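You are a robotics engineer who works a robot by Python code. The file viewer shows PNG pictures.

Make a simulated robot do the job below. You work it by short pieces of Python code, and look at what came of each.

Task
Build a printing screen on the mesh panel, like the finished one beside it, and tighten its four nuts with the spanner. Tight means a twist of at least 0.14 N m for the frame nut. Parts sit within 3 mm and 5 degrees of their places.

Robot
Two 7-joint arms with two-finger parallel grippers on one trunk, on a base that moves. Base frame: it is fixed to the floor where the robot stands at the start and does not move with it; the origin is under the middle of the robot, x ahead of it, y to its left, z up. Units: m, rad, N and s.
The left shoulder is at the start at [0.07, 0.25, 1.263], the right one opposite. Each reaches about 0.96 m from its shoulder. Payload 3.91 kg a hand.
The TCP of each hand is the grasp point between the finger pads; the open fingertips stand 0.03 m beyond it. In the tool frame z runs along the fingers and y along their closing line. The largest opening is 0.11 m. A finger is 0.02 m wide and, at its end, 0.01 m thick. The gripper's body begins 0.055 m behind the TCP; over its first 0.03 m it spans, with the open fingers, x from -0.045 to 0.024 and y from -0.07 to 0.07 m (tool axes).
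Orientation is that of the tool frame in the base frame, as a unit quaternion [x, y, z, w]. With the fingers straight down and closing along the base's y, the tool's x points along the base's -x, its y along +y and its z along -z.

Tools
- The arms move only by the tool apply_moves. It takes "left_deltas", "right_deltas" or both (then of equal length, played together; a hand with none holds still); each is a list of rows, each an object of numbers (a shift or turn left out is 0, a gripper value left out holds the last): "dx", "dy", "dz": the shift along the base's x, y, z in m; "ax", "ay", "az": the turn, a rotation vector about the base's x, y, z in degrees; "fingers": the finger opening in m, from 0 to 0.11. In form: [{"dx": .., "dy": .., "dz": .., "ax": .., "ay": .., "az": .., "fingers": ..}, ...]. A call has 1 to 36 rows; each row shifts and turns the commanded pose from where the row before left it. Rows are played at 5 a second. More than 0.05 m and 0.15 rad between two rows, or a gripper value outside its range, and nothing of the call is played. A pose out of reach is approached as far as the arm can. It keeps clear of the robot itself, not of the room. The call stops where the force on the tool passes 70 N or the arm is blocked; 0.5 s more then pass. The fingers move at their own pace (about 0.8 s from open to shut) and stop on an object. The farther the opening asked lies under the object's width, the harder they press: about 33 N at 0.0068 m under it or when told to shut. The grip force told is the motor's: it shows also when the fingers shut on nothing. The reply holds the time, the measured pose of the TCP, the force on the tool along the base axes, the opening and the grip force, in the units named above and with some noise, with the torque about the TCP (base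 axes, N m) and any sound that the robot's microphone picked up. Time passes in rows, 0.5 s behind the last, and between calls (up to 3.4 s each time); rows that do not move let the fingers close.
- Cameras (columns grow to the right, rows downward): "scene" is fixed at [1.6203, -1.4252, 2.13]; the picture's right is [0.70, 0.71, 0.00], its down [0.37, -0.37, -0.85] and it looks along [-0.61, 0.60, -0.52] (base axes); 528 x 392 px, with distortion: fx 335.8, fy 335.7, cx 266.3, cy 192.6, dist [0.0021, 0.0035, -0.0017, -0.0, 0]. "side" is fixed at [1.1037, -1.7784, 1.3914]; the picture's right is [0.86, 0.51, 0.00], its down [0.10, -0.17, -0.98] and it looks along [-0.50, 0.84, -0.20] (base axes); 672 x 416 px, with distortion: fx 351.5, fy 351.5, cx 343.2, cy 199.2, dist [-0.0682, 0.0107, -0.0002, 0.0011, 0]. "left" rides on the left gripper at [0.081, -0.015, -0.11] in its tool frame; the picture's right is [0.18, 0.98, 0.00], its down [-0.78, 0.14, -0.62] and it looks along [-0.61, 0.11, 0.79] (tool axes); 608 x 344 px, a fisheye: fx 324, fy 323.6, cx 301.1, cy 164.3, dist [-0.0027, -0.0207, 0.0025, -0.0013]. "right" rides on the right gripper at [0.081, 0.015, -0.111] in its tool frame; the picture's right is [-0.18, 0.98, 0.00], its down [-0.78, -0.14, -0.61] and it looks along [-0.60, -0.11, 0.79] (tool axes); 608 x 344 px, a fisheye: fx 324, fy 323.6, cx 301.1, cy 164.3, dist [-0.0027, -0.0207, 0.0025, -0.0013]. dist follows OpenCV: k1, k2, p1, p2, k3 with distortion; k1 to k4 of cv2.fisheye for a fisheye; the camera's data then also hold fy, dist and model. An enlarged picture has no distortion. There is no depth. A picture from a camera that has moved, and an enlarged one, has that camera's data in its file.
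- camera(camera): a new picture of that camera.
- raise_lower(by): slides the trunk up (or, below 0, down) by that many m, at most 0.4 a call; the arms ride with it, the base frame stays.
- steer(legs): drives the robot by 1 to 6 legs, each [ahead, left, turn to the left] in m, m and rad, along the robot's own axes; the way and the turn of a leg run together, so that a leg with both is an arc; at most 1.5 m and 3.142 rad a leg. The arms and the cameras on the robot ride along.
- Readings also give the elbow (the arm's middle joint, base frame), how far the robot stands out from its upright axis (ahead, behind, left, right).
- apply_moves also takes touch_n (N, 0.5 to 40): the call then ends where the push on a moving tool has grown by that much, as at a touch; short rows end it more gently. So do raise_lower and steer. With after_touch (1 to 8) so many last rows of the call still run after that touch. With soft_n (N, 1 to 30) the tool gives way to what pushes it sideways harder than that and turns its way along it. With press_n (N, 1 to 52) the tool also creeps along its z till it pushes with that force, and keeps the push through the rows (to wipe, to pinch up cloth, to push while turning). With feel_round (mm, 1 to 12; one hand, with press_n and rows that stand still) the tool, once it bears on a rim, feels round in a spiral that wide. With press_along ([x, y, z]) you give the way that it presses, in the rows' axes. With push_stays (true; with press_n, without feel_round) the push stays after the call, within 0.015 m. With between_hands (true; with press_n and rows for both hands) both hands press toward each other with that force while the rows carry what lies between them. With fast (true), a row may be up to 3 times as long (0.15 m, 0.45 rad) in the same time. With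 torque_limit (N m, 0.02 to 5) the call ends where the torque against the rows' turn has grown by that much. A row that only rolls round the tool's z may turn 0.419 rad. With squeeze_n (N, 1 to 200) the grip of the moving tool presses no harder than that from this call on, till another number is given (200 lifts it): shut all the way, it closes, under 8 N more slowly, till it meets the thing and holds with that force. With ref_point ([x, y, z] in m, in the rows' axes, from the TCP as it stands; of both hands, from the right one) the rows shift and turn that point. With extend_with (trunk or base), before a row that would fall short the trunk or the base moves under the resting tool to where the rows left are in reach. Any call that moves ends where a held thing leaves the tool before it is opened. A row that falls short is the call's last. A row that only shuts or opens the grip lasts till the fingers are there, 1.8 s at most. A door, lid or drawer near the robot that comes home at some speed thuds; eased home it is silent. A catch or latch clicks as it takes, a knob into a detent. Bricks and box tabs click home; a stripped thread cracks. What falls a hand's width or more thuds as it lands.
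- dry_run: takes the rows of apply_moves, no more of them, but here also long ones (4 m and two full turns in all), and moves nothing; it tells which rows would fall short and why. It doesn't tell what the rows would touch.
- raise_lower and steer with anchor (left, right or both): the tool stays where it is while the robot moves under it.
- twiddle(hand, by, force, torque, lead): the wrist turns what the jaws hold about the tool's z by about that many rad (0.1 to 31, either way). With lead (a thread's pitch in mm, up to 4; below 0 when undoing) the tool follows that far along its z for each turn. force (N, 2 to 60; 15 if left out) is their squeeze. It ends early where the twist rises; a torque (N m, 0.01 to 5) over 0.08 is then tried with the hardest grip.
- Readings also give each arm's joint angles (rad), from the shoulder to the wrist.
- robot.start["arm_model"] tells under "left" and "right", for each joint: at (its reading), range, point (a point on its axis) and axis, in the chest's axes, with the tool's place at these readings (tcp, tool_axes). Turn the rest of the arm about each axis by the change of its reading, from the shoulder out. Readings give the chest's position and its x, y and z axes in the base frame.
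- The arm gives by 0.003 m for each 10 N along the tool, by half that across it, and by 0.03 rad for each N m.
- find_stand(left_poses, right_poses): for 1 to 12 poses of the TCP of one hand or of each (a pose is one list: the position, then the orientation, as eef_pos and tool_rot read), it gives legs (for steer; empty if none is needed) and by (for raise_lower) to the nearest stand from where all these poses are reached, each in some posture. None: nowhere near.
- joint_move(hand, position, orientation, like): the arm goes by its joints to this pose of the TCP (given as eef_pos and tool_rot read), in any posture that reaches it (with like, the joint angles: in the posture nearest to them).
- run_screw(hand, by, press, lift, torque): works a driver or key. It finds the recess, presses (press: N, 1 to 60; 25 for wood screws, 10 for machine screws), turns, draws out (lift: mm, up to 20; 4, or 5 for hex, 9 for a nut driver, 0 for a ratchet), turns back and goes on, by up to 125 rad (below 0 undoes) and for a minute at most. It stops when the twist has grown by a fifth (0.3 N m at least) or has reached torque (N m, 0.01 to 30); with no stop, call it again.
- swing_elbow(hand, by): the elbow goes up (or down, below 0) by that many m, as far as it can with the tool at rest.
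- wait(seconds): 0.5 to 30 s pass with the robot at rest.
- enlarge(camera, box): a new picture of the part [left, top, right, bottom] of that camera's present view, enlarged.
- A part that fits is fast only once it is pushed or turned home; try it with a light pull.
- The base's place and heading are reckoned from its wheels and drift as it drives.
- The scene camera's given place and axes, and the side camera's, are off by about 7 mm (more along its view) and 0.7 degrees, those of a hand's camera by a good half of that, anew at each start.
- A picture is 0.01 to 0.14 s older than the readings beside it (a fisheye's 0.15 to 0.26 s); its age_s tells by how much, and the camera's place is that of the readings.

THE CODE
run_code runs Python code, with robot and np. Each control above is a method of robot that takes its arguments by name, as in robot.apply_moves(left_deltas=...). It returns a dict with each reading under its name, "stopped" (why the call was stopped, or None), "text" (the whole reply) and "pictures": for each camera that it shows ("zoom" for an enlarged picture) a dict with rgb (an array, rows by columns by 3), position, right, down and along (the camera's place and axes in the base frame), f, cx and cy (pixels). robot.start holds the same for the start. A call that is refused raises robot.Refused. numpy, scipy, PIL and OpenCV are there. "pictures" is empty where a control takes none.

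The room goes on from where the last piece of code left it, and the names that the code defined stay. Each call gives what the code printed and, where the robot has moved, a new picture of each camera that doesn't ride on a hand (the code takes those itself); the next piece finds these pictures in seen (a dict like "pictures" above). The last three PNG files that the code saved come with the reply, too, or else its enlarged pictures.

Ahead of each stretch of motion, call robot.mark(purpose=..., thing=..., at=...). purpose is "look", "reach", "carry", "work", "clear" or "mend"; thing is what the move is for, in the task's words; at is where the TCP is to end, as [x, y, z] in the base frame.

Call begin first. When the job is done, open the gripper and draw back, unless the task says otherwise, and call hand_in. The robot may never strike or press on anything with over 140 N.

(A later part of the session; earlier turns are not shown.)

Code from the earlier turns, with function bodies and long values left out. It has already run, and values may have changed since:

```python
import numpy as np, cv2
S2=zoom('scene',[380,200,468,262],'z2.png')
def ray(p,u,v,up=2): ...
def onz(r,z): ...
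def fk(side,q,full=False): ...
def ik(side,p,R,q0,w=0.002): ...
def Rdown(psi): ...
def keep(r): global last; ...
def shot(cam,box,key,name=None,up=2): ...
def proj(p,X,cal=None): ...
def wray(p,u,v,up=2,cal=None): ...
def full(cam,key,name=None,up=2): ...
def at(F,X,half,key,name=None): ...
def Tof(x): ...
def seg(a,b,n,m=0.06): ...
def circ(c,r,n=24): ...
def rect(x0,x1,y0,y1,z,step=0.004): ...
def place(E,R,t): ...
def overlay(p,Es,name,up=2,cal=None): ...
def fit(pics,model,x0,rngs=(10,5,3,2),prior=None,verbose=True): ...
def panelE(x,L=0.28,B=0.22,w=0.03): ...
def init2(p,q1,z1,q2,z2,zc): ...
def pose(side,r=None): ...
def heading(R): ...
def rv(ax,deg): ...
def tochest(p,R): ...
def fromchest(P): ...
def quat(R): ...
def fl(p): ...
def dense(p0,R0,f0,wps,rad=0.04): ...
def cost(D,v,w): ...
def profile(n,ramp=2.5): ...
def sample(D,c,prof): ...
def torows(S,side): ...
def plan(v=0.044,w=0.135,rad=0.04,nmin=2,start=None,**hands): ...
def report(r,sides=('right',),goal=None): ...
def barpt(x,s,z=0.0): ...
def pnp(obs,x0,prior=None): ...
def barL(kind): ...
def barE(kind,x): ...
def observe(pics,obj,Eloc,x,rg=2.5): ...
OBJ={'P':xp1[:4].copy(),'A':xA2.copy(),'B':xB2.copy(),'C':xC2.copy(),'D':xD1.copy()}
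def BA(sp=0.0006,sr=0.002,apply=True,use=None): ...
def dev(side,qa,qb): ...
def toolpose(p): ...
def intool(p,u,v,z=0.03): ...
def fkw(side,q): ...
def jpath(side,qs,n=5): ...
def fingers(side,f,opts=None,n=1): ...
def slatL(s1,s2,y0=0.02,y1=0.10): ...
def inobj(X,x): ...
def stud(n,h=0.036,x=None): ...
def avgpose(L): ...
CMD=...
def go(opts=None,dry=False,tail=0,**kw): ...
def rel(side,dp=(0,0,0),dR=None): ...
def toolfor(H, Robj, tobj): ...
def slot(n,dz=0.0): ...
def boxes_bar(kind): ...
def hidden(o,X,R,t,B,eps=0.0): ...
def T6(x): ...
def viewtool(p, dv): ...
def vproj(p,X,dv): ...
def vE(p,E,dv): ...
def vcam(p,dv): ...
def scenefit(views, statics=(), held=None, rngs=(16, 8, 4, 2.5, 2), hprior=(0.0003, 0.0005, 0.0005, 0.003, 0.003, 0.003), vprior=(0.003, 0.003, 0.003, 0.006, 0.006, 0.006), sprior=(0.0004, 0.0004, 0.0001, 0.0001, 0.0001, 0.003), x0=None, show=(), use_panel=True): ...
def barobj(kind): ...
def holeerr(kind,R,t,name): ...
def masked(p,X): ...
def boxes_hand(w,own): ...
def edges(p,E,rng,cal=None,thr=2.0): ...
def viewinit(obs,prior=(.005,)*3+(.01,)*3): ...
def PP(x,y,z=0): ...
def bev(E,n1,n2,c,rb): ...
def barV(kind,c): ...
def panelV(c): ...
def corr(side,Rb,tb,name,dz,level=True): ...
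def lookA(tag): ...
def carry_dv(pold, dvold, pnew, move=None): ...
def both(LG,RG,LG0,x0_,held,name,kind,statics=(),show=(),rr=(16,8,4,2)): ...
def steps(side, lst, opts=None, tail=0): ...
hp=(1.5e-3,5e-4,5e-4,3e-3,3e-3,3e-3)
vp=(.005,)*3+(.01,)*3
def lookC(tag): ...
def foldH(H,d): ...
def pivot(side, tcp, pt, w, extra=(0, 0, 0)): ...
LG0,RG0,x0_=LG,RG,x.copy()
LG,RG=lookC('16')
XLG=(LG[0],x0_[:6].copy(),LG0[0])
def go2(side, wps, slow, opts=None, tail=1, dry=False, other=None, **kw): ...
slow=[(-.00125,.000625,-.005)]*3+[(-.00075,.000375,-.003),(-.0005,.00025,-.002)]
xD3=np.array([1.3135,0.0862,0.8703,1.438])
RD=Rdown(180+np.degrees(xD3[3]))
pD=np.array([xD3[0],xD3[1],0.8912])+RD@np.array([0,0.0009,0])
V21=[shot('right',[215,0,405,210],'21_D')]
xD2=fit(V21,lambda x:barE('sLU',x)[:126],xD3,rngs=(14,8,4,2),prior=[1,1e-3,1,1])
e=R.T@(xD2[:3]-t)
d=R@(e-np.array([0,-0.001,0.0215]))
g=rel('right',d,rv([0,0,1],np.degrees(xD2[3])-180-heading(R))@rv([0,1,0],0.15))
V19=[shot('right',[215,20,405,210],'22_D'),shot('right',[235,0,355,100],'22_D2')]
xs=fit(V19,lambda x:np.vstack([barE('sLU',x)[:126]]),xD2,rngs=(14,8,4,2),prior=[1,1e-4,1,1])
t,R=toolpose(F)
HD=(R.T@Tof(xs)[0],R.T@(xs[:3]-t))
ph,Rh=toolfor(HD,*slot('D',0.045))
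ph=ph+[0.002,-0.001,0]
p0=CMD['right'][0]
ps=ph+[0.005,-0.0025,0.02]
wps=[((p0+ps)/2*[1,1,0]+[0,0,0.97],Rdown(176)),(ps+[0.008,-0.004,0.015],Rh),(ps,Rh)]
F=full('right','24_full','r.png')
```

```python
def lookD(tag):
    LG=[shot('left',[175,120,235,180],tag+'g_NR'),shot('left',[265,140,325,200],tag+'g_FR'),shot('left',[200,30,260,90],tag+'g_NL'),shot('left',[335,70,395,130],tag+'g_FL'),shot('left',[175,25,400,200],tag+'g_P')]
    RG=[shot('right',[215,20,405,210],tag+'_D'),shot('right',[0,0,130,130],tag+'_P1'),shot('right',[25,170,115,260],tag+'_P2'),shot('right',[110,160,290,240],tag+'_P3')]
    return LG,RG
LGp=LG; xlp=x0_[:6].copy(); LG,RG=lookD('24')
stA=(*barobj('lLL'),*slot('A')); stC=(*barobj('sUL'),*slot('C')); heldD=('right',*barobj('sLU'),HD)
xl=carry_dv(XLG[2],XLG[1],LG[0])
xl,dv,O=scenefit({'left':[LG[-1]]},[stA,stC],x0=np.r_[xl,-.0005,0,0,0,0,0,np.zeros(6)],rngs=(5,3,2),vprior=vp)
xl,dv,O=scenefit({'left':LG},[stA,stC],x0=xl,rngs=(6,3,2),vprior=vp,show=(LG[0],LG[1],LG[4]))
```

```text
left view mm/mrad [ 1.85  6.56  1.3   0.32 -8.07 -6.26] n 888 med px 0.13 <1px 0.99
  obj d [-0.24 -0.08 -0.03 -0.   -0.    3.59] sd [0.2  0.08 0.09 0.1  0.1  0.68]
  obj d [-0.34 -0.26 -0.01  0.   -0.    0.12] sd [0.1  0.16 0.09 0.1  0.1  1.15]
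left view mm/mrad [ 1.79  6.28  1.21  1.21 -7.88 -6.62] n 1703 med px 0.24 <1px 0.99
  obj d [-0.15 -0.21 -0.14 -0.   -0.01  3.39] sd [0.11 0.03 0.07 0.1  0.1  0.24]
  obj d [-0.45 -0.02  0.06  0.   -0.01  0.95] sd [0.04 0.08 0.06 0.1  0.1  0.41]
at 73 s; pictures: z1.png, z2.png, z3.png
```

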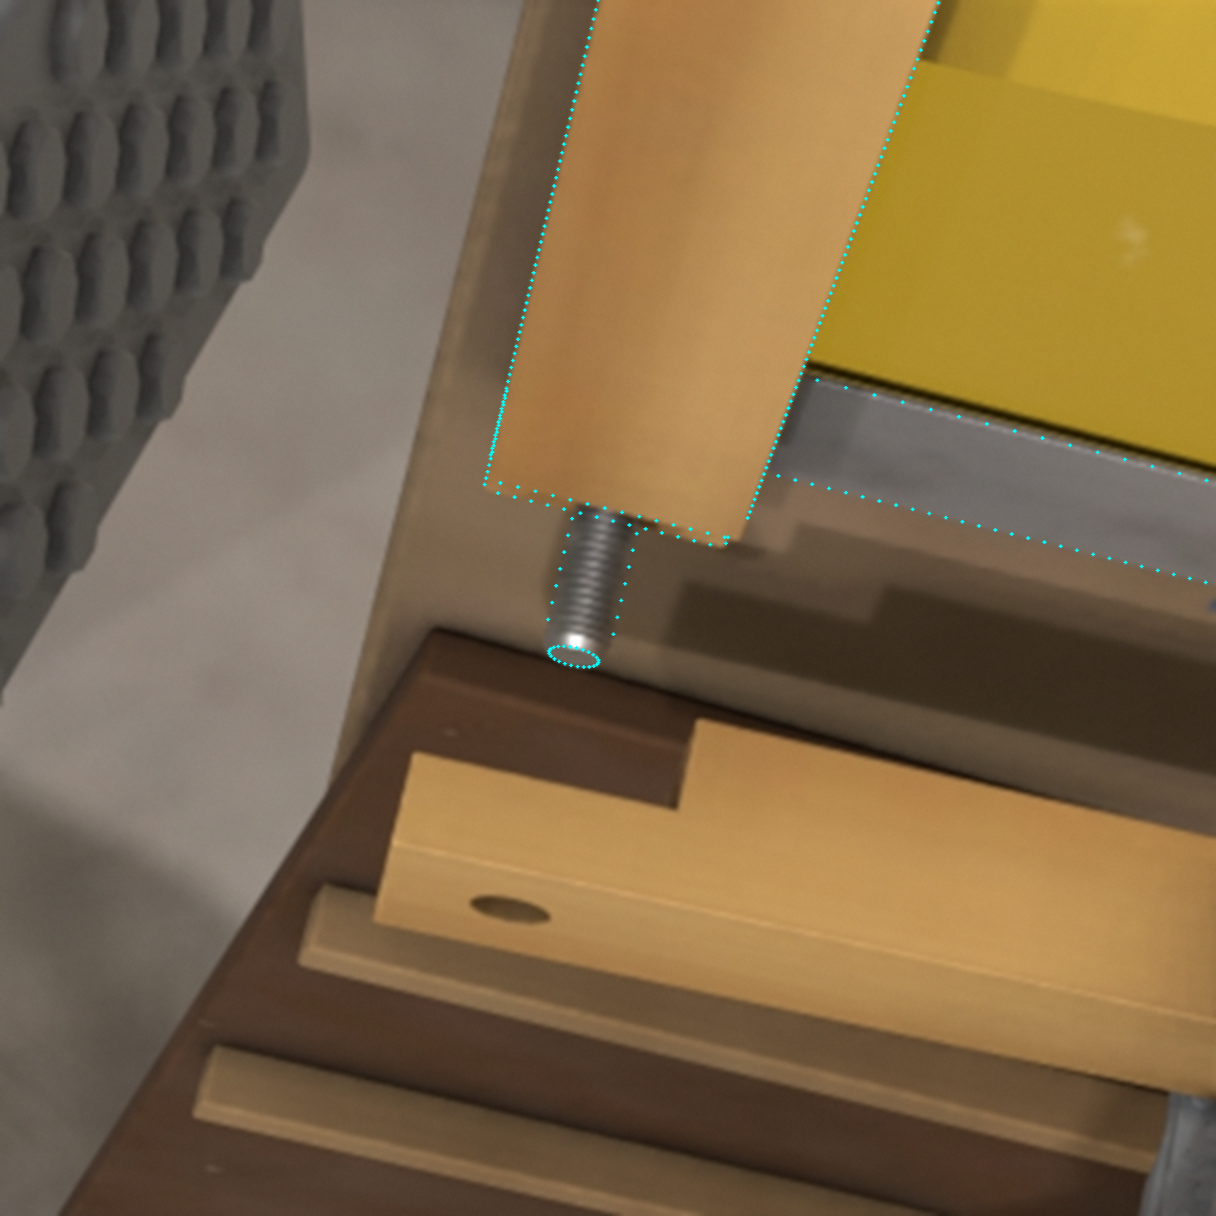

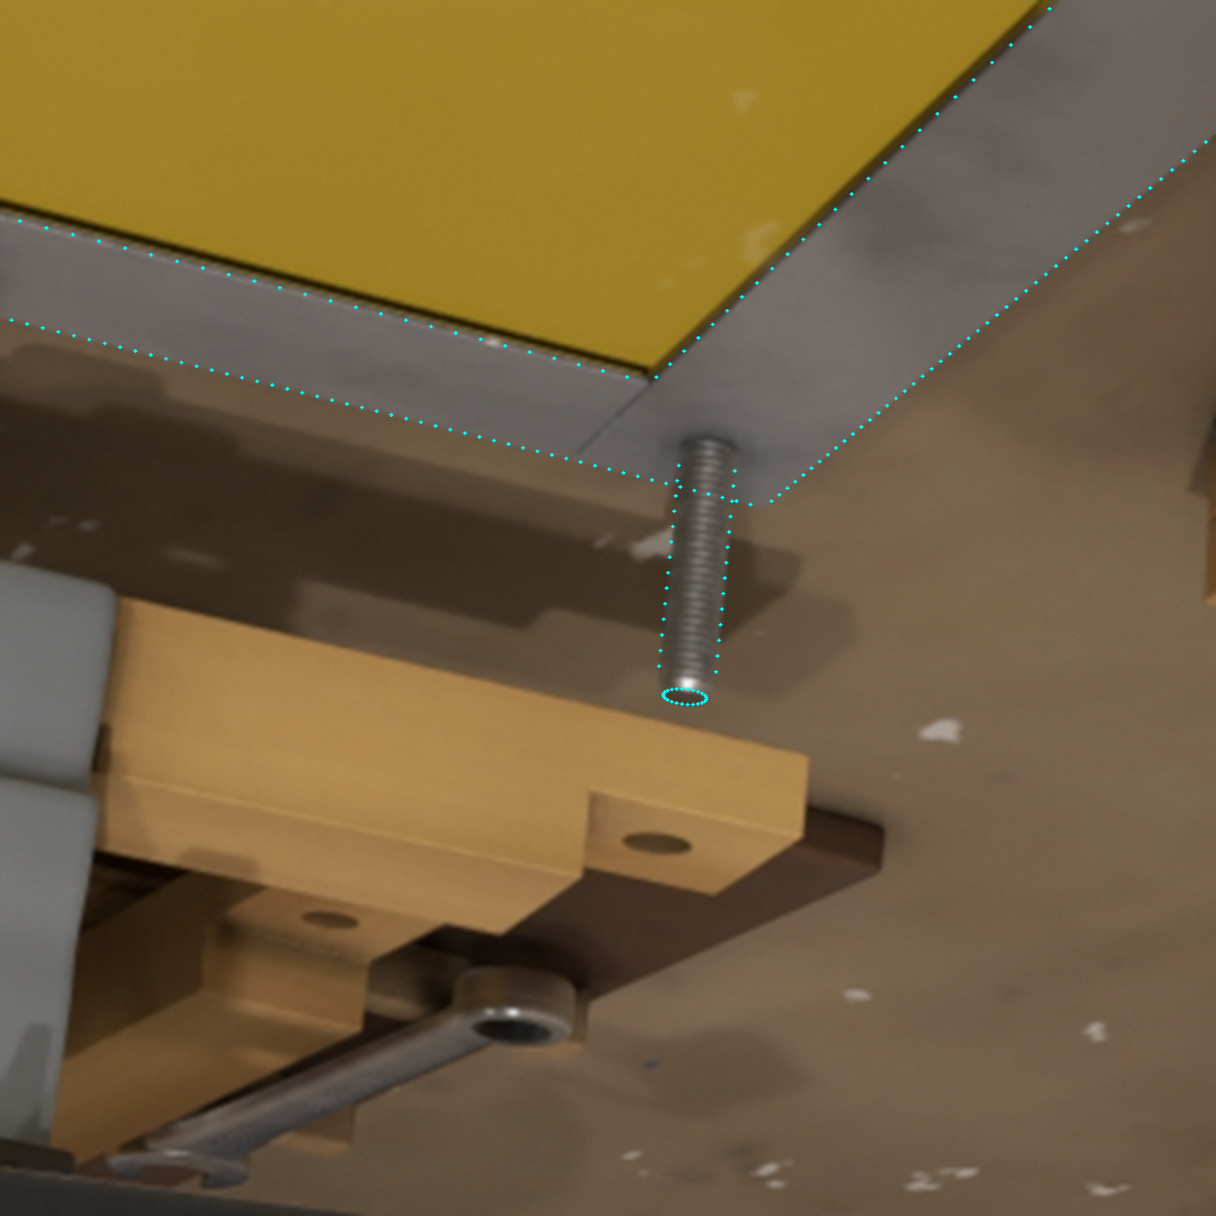

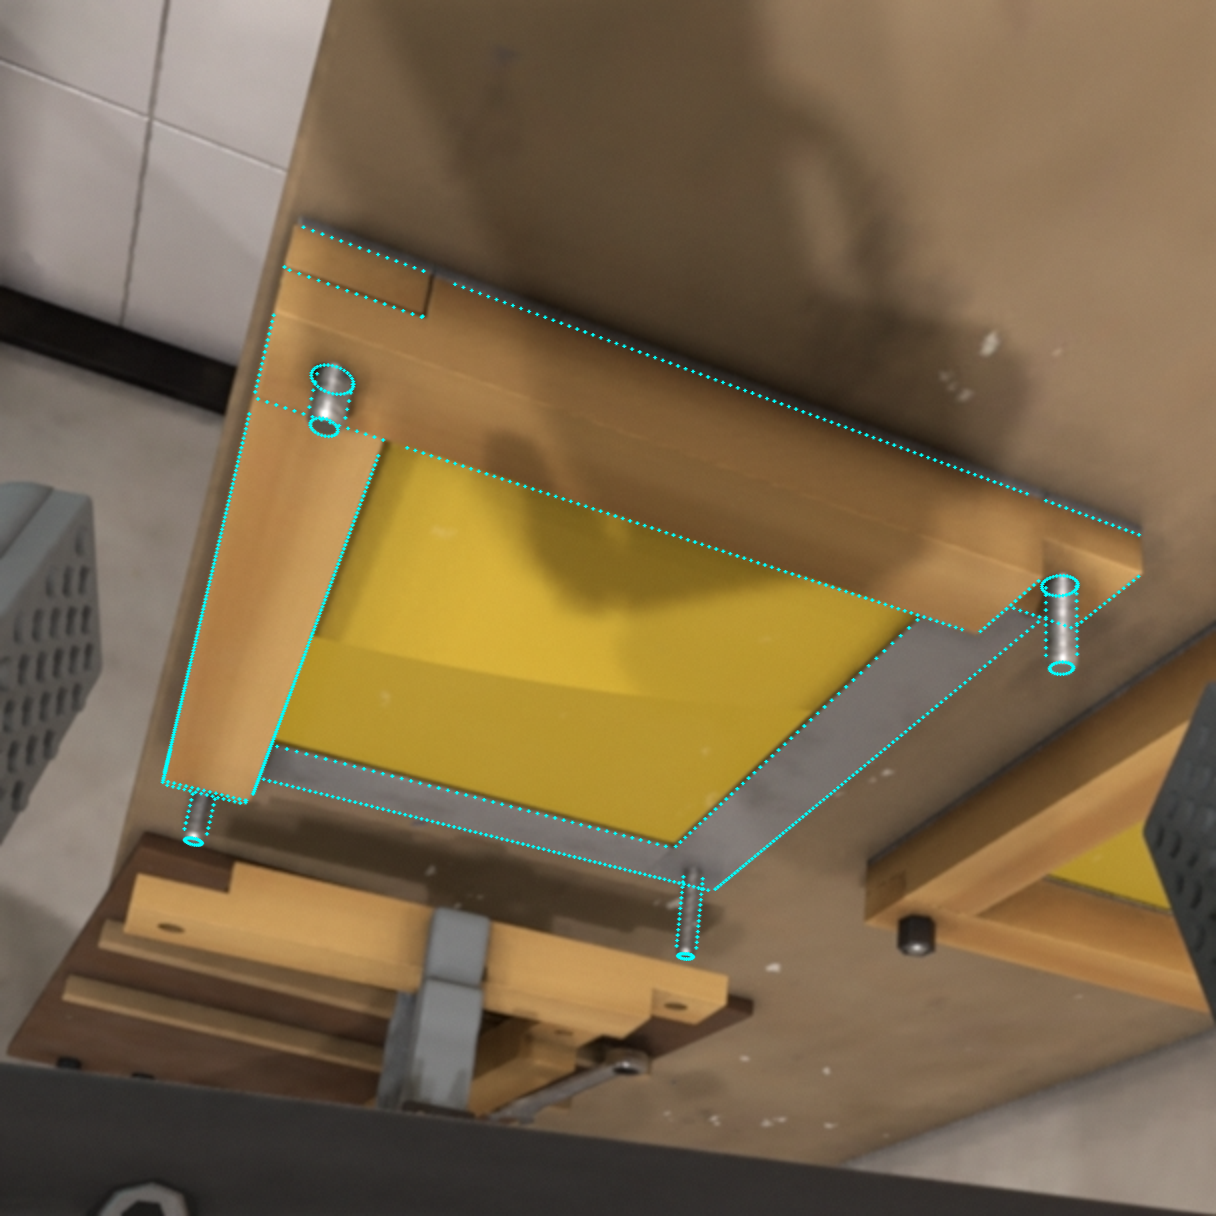

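```python
def foldS(st,d): return (st[0],st[1],st[2]@T6(d)[0],st[3]+st[2]@d[:3])
stA=foldS(stA,xl[6:12]); stC=foldS(stC,xl[12:18]); sp_=(2e-4,2e-4,1e-4,1e-4,1e-4,1e-3)
xr,dv,O=scenefit({'right':RG},[stA,stC],held=heldD,rngs=(24,16,10,6,3,2),hprior=hp,sprior=sp_); holeerr('sLU',*O[-1][2:],'D')
x=np.r_[xl[:6],xr]
x,dv,O=scenefit({'left':[LG[-1]],'right':RG},[stA,stC],held=heldD,x0=x,rngs=(6,4,2),hprior=hp,vprior=vp,sprior=sp_)
x,dv,O=scenefit({'left':LG,'right':RG},[stA,stC],held=heldD,x0=x,rngs=(6,3,2,2),hprior=hp,vprior=vp,sprior=sp_,show=(LG[1],RG[2],RG[1])); holeerr('sLU',*O[-1][2:],'D')
```

```text
right view mm/mrad [ 3.42  0.81 -0.25 -1.41  3.9  -1.28] n 604 med px 0.15 <1px 0.96
  obj d [ 0.25  0.03 -0.11  0.   -0.    1.16] sd [0.13 0.11 0.08 0.1  0.1  0.79]
  obj d [-0.01 -0.35 -0.21 -0.01  0.01 -0.45] sd [0.08 0.11 0.07 0.1  0.1  0.78]
  obj d [ 0.   -0.34 -0.75  0.52 -1.27 -0.68] sd [1.5  0.04 0.13 2.98 2.29 0.54]
  hole -1 L off mm [ 5.27  1.13 43.03]
  hole 1 U off mm [ 5.05  1.17 43.66]
  turn deg [-0.189  0.053 -0.071]
left view mm/mrad [ 1.95  6.33  1.27  0.68 -7.93 -5.92] n 1178 med px 0.14 <1px 0.99
right view mm/mrad [ 3.26  0.82 -0.1  -1.61  3.02 -1.38] n 594 med px 0.19 <1px 0.94
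  obj d [ 0.21  0.06 -0.07 -0.   -0.01  0.71] sd [0.1  0.06 0.06 0.1  0.1  0.5 ]
  obj d [ 0.02 -0.39 -0.19 -0.01  0.   -0.52] sd [0.06 0.07 0.04 0.1  0.1  0.63]
  obj d [ 1.23 -0.02  0.56  1.36  1.06 -1.4 ] sd [0.2  0.04 0.1  2.49 0.97 0.51]
left view mm/mrad [ 1.91  6.29  1.09  1.24 -8.01 -6.49] n 2260 med px 0.24 <1px 0.99
right view mm/mrad [ 3.08  0.82 -0.01 -1.44  2.38 -1.3 ] n 586 med px 0.2 <1px 0.96
  obj d [ 0.17  0.04 -0.11 -0.   -0.02  0.21] sd [0.06 0.03 0.04 0.1  0.09 0.23]
  obj d [ 0.06 -0.3  -0.22 -0.01 -0.03 -0.07] sd [0.03 0.04 0.03 0.1  0.1  0.36]
  obj d [ 1.43 -0.03  0.58 -0.46  1.97 -1.35] sd [0.1  0.03 0.09 1.6  0.61 0.48]
  hole -1 L off mm [ 5.34 -0.25 44.92]
  hole 1 U off mm [ 4.98 -0.25 44.93]
  turn deg [-0.005  0.021 -0.111]
at 73 s; pictures: z1.png, z2.png, z3.png
```

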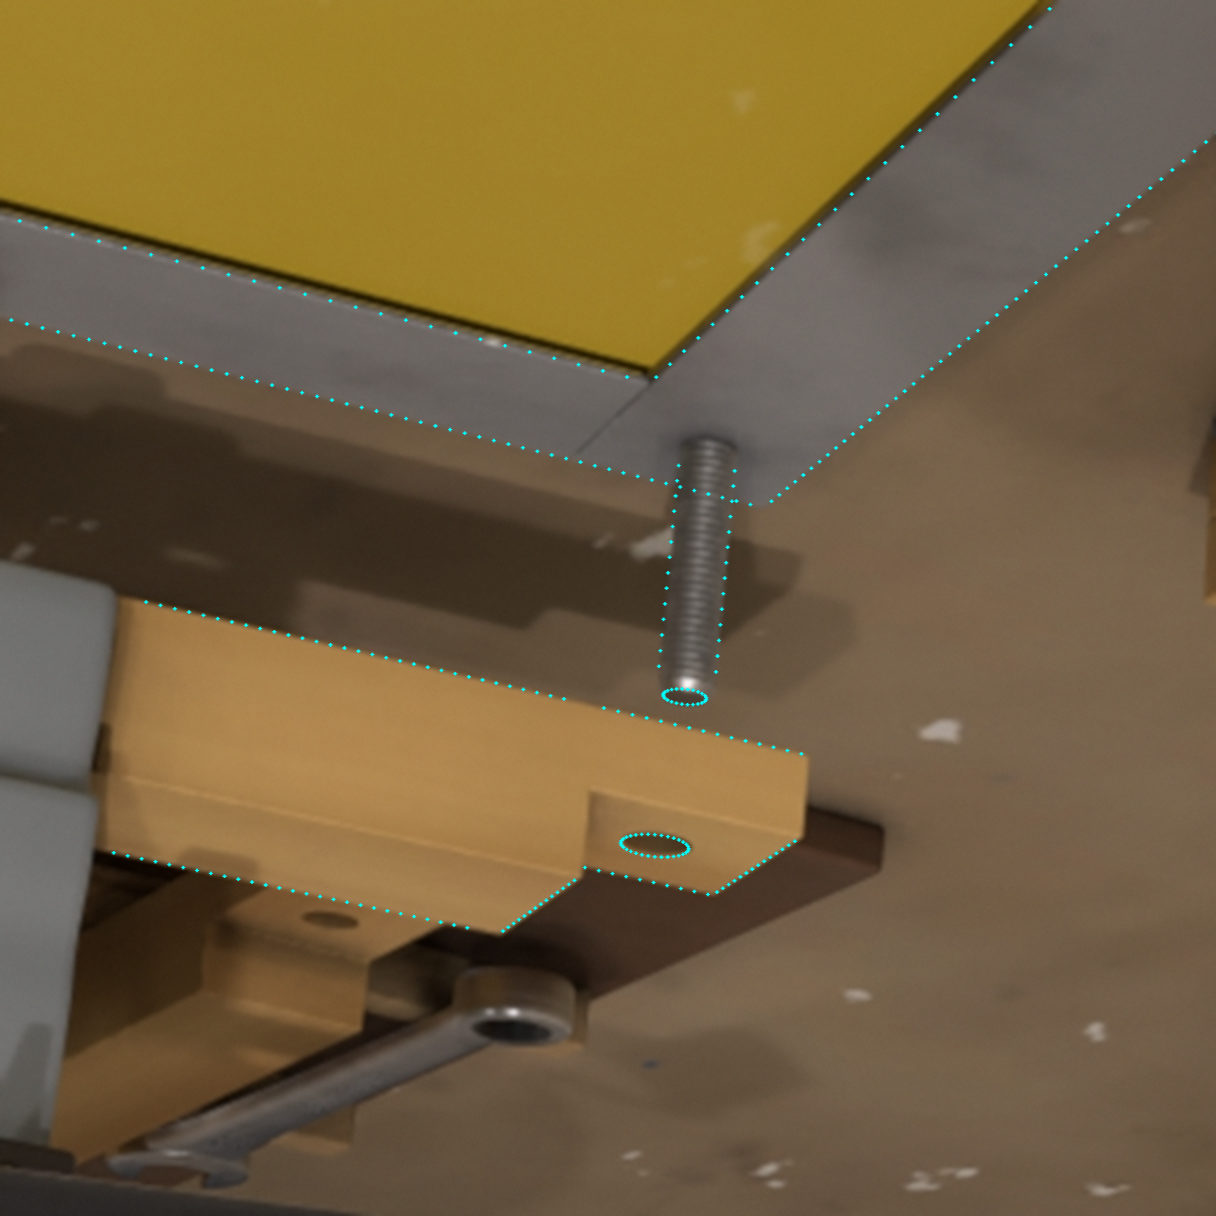

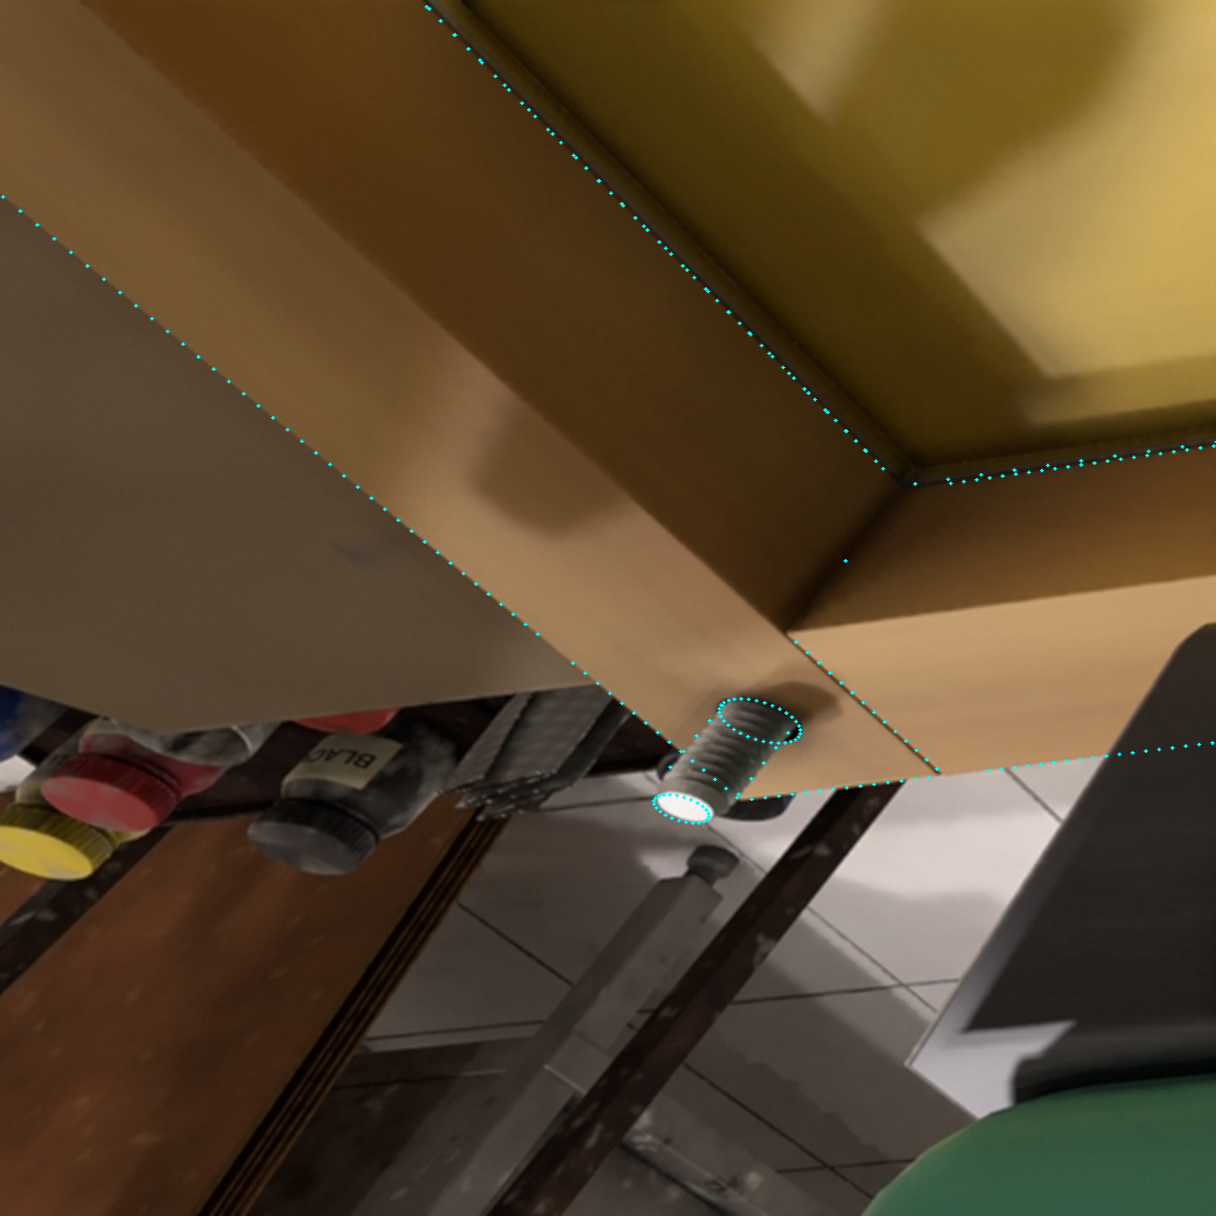

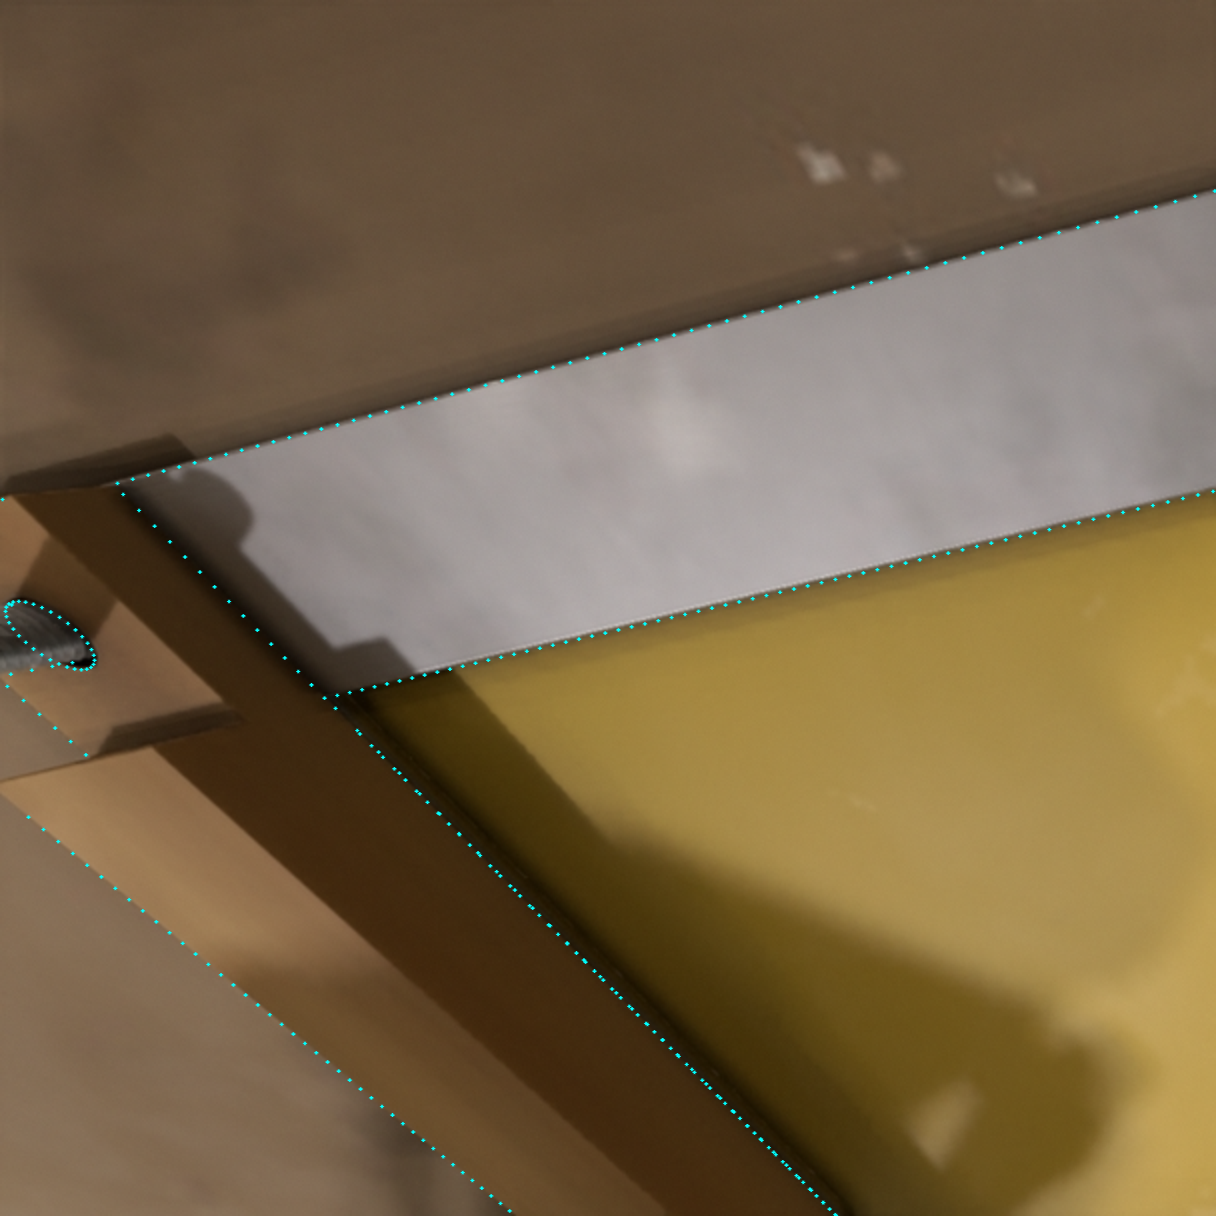

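```python
stA=foldS(stA,x[12:18]); stC=foldS(stC,x[18:24]); HD=foldH(HD,x[24:30]); heldD=('right',*barobj('sLU'),HD)
hq=(3e-4,2e-4,3e-4,1e-3,.003,1e-3)
def remeasure(look,tag,mv,statics,held,kind,name,show=(),hprior=None,mR=np.eye(3)):
    global LG,RG,x,dv,O
    LG0,RG0,x0=LG,RG,x.copy(); LG,RG=look(tag); hs=held[0]
    a=carry_dv(LG0[0],x0[:6],LG[0],(np.array(mv),mR) if hs=='left' else None); b=carry_dv(RG0[0],x0[6:12],RG[0],(np.array(mv),mR) if hs=='right' else None)
    x=np.r_[a,b,np.zeros(6*len(statics)+6)]; kw=dict(held=held,hprior=hprior or hq,vprior=vp,sprior=sp_)
    x,dv,O=scenefit({'left':[LG[-1]] if hs=='right' else LG,'right':RG if hs=='right' else [RG[-1]]},statics,x0=x,rngs=(10,6,4,2),**kw)
    x,dv,O=scenefit({'left':LG,'right':RG},statics,x0=x,rngs=(6,3,2,2),show=[dict(L=LG,R=RG)[s[0]][int(s[1:])] for s in show],**kw); holeerr(kind,*O[-1][2:],name)
    print('left moved',(viewtool(LG[0],x[:6])[0]-viewtool(LG0[0],x0[:6])[0])*1e3,'right moved',(viewtool(RG[0],x[6:12])[0]-viewtool(RG0[0],x0[6:12])[0])*1e3)
r=steps('right',[(-.0016,.0001,-.002,(0,0,.1)),(-.0018,.0002,-.002),(-.0012,0,-.0012),(-.0005,0,-.0008)],tail=1)
remeasure(lookD,'25',(-.0051,.0003,-.006),[stA,stC],heldD,'sLU','D',show=('L1',))
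```

```text
right [0.8789 0.0717 0.9255] hd 89.73 zax [-0.0016 -0.0012 -1.    ] F [ 0.9  0.2 -1.3] T [-0.03  0.02  0.  ] w 0.0291 g 33.3  err mm [0.0969 2.4554 0.8167] deg [-0.0908 -0.1069 -0.1063] 
   q [1.204, 0.707, -1.501, 1.871, -1.888, 1.489, 1.185] elb [ 1.211  -0.0906  1.1548]
  t 73.7 chest z 1.2646 {'stopped': None, "right joints allow a turn about the tool's z of": [1.92, -4.189]}
left view mm/mrad [ 2.35  6.18  1.55  1.49 -6.   -5.56] n 1157 med px 0.17 <1px 0.97
right view mm/mrad [ 4.08  1.04  0.62  0.45  1.11 -2.26] n 582 med px 0.19 <1px 0.95
  obj d [ 0.    0.09 -0.06 -0.   -0.01  0.59] sd [0.1  0.06 0.06 0.1  0.1  0.49]
  obj d [ 0.05 -0.07 -0.04 -0.01 -0.01 -0.62] sd [0.07 0.07 0.04 0.1  0.1  0.62]
  obj d [ 0.01 -0.04 -0.12  0.42 -1.34  0.05] sd [0.16 0.03 0.1  0.98 0.96 0.47]
left view mm/mrad [ 2.01  6.27  1.13  1.32 -7.96 -6.44] n 2207 med px 0.25 <1px 0.99
right view mm/mrad [ 4.08  0.99  0.78  0.79  0.66 -2.29] n 563 med px 0.19 <1px 0.97
  obj d [ 0.03  0.01 -0.05 -0.   -0.01 -0.04] sd [0.06 0.03 0.04 0.1  0.09 0.23]
  obj d [ 0.03 -0.04 -0.03 -0.01 -0.03 -0.26] sd [0.03 0.04 0.03 0.1  0.1  0.36]
  obj d [ 0.14  0.05  0.23 -0.34 -1.22  0.21] sd [0.1  0.03 0.09 0.88 0.59 0.46]
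  hole -1 L off mm [ 0.52 -0.14 40.23]
  hole 1 U off mm [ 0.21 -0.13 40.36]
  turn deg [-0.039  0.036 -0.098]
left moved [ 0.1058 -0.007   0.0412] right moved [-4.8445  0.2514 -4.8536]
at 74 s; pictures: scene, side, z1.png
```

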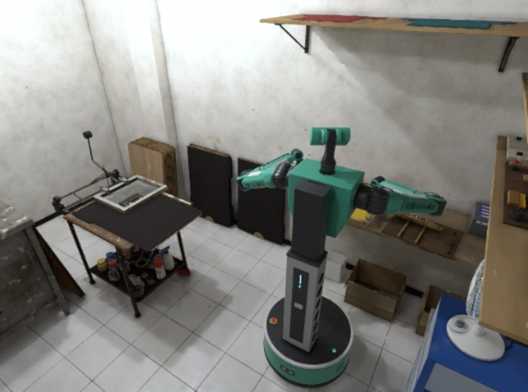

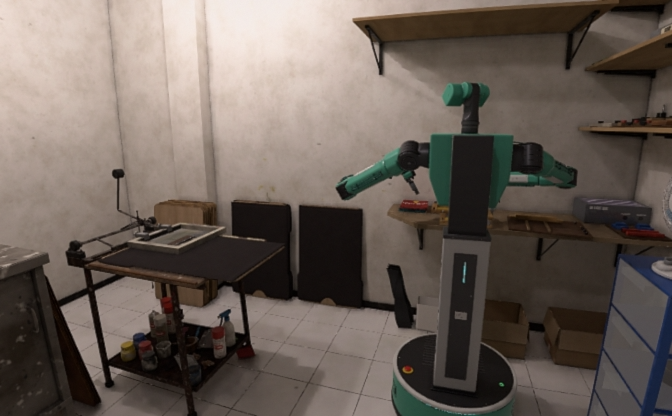

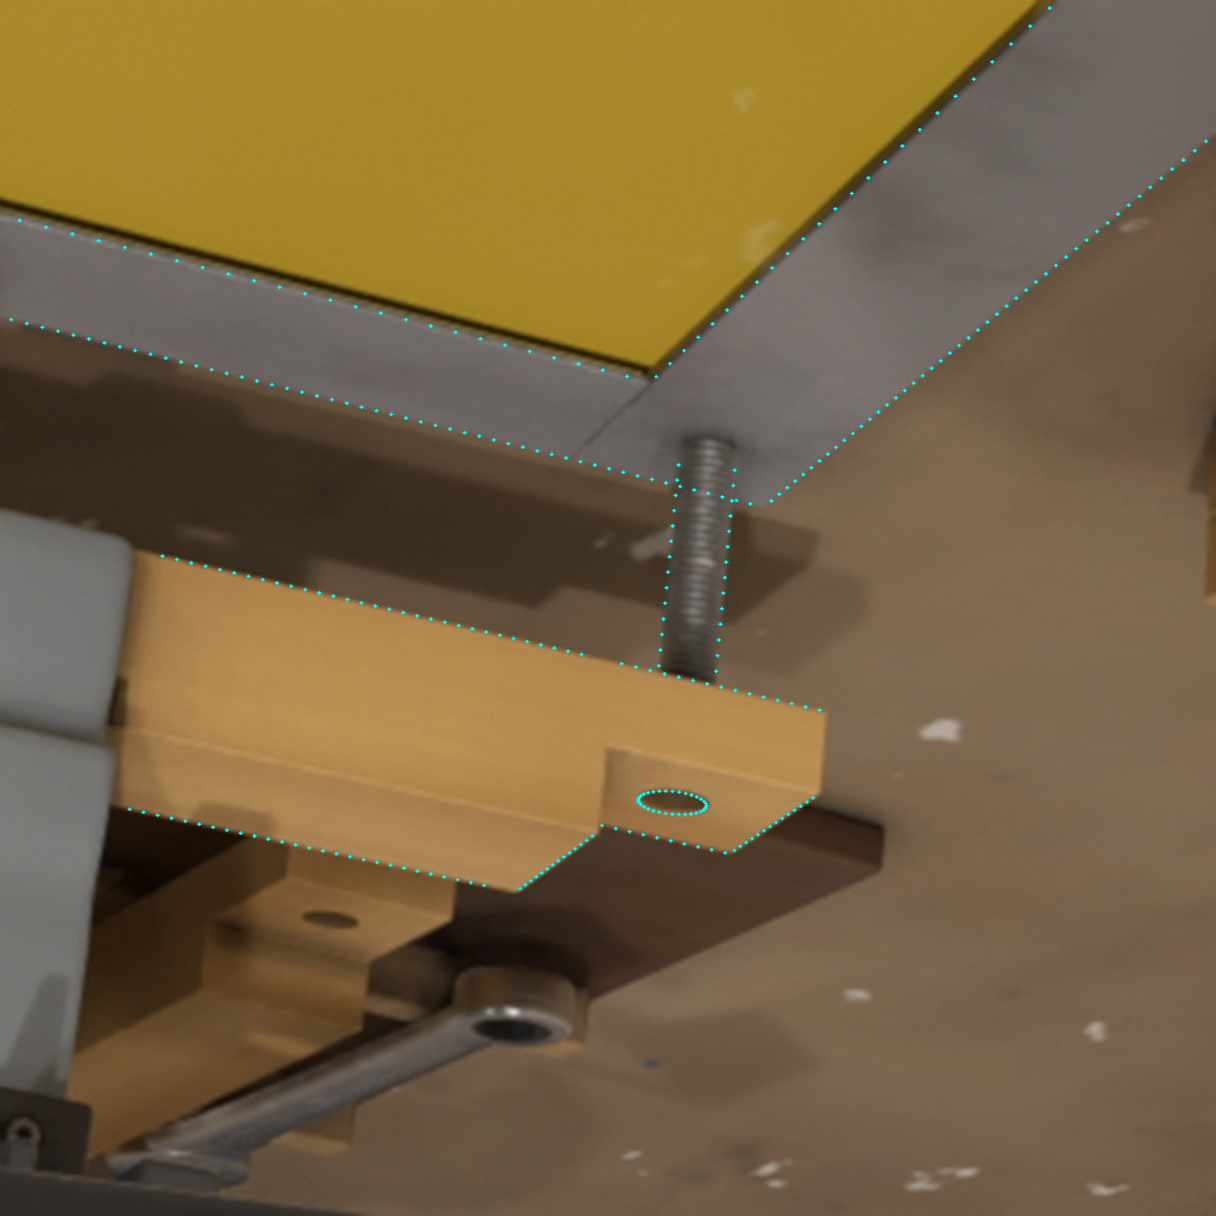

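```python
z0=CMD['right'][0][2]
r=steps('right',[(-.0002,.0001,-.0015),(-.0001,.0001,-.0015),(0,0,-.0015),(0,0,-.0015),(0,0,-.003),(0,0,-.004),(0,0,-.002),(0,0,-.0015),(0,0,-.0015),(0,0,-.003),(0,.0003,-.004),(0,0,-.003),(0,0,-.002),(0,0,-.003),(0,0,-.004),(0,0,-.003),(0,0,-.002),(0,0,-.002),(0,0,-.002)],dict(touch_n=2.5))
print('went down',z0-pose('right')[0][2])
g=shot('left',[175,110,335,195],'26g_P','z2.png')
```

```text
right [0.8786 0.0718 0.8849] hd 89.73 zax [-0.0016 -0.0012 -1.    ] F [ 0.2 -0.2 -1.2] T [-0.01 -0.03 -0.01] w 0.0291 g 33.2  err mm [0.1083 2.0371 6.2167] deg [-0.0908 -0.1069 -0.1063] 
   q [1.15, 0.689, -1.527, 1.822, -1.944, 1.433, 1.168] elb [ 1.2067 -0.0943  1.1336]
  t 77.8 chest z 1.2645 {'stopped': "stopped in row 18 (right hand): the force on the tool changed by as much as was asked; the commanded pose now lies on the row's line, as far along as the tool got", "right joints allow a turn about the tool's z of": [1.92, -4.189], 'stopped in row 18 (right hand)': "the force on the tool changed by as much as was asked; the commanded pose now lies on the row's line, as far along as the tool got"}
went down 0.0397832797714851
at 78 s; pictures: scene, side, z2.png
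```

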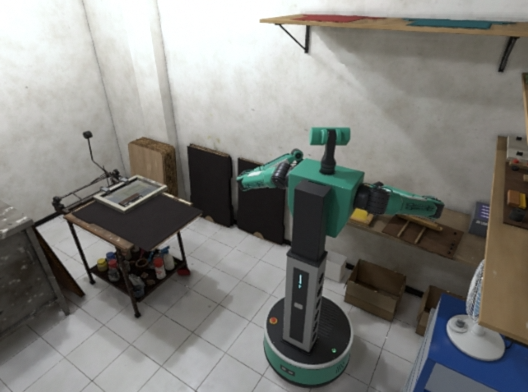

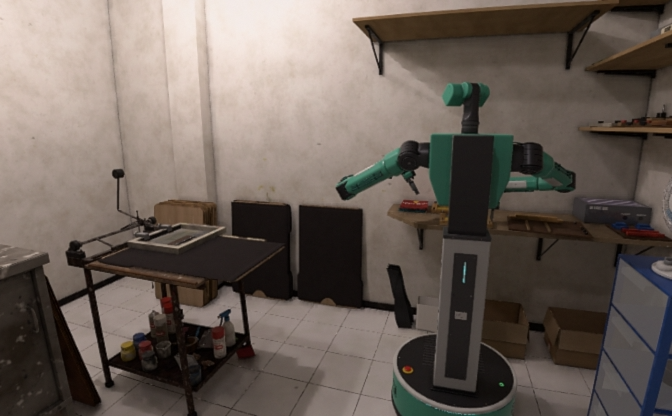

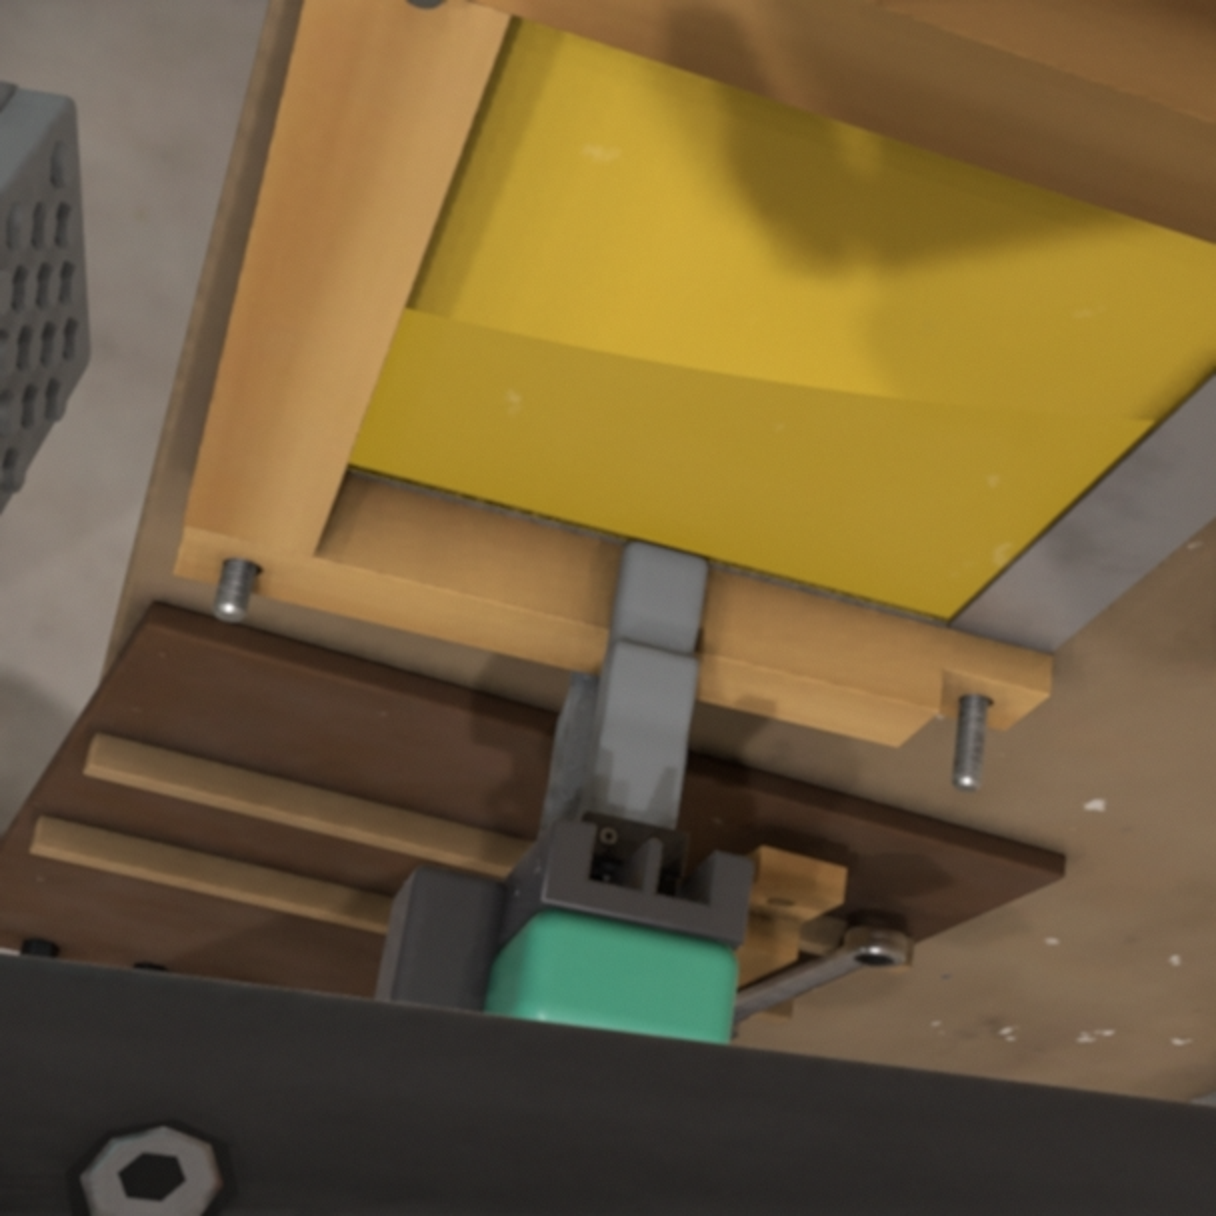

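```python
XLG=(LG[0],x[:6].copy()); OFF=0.030
xB=OBJ['B']; RBp=Rdown(180+np.degrees(xB[3])); pB=np.array([xB[0],xB[1],0.9025])+RBp@np.array([OFF,0.0009,0])
cH=np.array([0.745,0.08,1.085])
RHr=rv([0,1,0],90)@Rdown(180); RHl=rv([0,1,0],-90)@Rdown(180)
pHr=cH+[0.0215,0,OFF]; pHl=cH+[-0.0215,0,0]
p0=CMD['right'][0]
for off in (0.0,):
    go(dry=True,v=0.15,w=0.4,right=[(np.r_[p0[:2],0.975],None,0.03),(pB+[0,0,0.07],RBp),(pB,RBp),(pB+[0,0,.1],RBp),(pHr+[0.15,0,0],RHr),(pHr,RHr)],left=[(pHl+[-0.12,0,0],RHl,0.05),(pHl+[-0.11,0,0],RHl),(pHl,RHl,0.05)])
for s,p,R in (('right',pHr,RHr),('left',pHl,RHl),('left',np.array([.756,.165,.885]),Rdown(180))):
    q,e=ik(s,*tochest(p,R),np.array(last[s+'_joint angles'])); print(s,q.round(2),round(e,4),fromchest(fk(s,q,True)[2][3]))
```

```text
13 rows every row is in reach
right [ 0.47  0.39 -0.38  1.85 -1.27  1.11 -0.96] 0.0001 [ 1.1157 -0.2055  0.9405]
left [ 0.43  0.23 -0.39  1.79  1.73 -1.16 -1.  ] 0.0 [ 0.3874 -0.2165  0.9176]
left [ 0.97  0.05 -1.11  1.2   0.86 -1.68 -0.62] 0.0 [ 0.4641 -0.0615  1.0465]
at 78 s; pictures: scene, side
```

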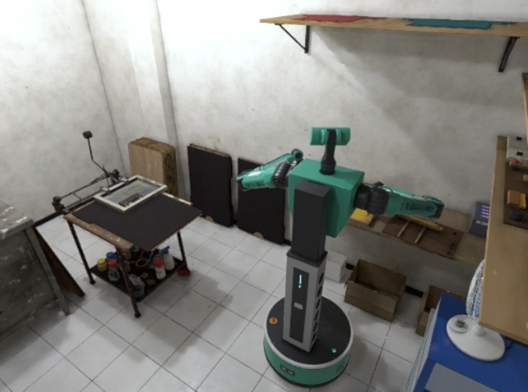

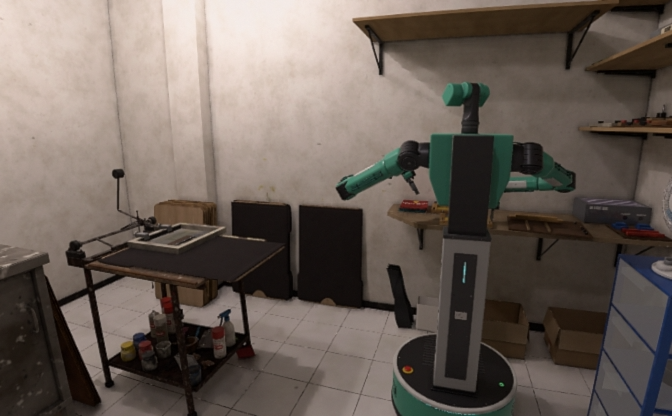

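```python
robot.mark(purpose='clear',thing='second short bar',at=fl(CMD['right'][0]+[0,0,0.08]))
r=fingers('right',0.042)
robot.mark(purpose='reach',thing='back long bar',at=fl(pB))
p0=CMD['right'][0]
r=go(right=[(np.r_[p0[:2],0.965],None),(pB+[0,0,0.065],RBp),(pB+[0,0,0.028],RBp)],rad=0.03,tail=1)
F=full('right','27_full','r.png')
V27=[shot('right',[215,0,405,210],'27_B')]
xB2=fit(V27,lambda x:barE('lLL',x)[:166],OBJ['B'],rngs=(14,8,4,2),prior=[1e-4,1,1,1]); print((xB2-OBJ['B'])*1e3)
t,R=toolpose(F); e=R.T@(xB2[:3]-t); print('bar in tool',e*1e3, np.degrees(xB2[3])+180-heading(R))
SP27=[shot('right',[380,0,500,110],'27_sp1','z1.png'),shot('right',[390,90,490,190],'27_sp2','z2.png')]; F27=F
```

```text
right [0.8787 0.072  0.8851] hd 89.73 zax [-0.0004 -0.0028 -1.    ] F [0.6 0.4 0.2] T [0.01 0.02 0.03] w 0.0419 g 0.0  
   q [1.15, 0.689, -1.527, 1.82, -1.944, 1.433, 1.166] elb [ 1.2095 -0.093   1.1322]
  t 78.3 chest z 1.2646 {'stopped': None, 'left_mean force': [-0.39, 0.15, -0.22], 'right_mean force': [0.34, 0.02, -0.05], "right joints allow a turn about the tool's z of": [1.92, -4.189]}
right [1.1239 0.1507 0.9296] hd 172.69 zax [ 0.0012 -0.0043 -1.    ] F [-0.2 -0.7  0.7] T [-0.02  0.02 -0.01] w 0.0419 g 0.1  err mm [ 0.9162 -0.5864 -0.9   ] deg [-0.2475 -0.0665 -0.0386] 
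   q [1.265, 1.016, -1.503, 1.553, -1.73, 1.381, -0.883] elb [ 1.3008 -0.1707  1.1969]
  t 81.9 chest z 1.2639 {'stopped': None, "right joints allow a turn about the tool's z of": [3.84, -2.094]}
fit [ 1.1526  0.1461  0.8814 -0.1274] n [102] med 0.096
[-0.     -0.4847 -0.765  -0.5293]
bar in tool [-28.8583  -0.7707  49.5963] -0.08732556534536684
at 82 s; pictures: scene, side, r.png, z1.png, z2.png
```

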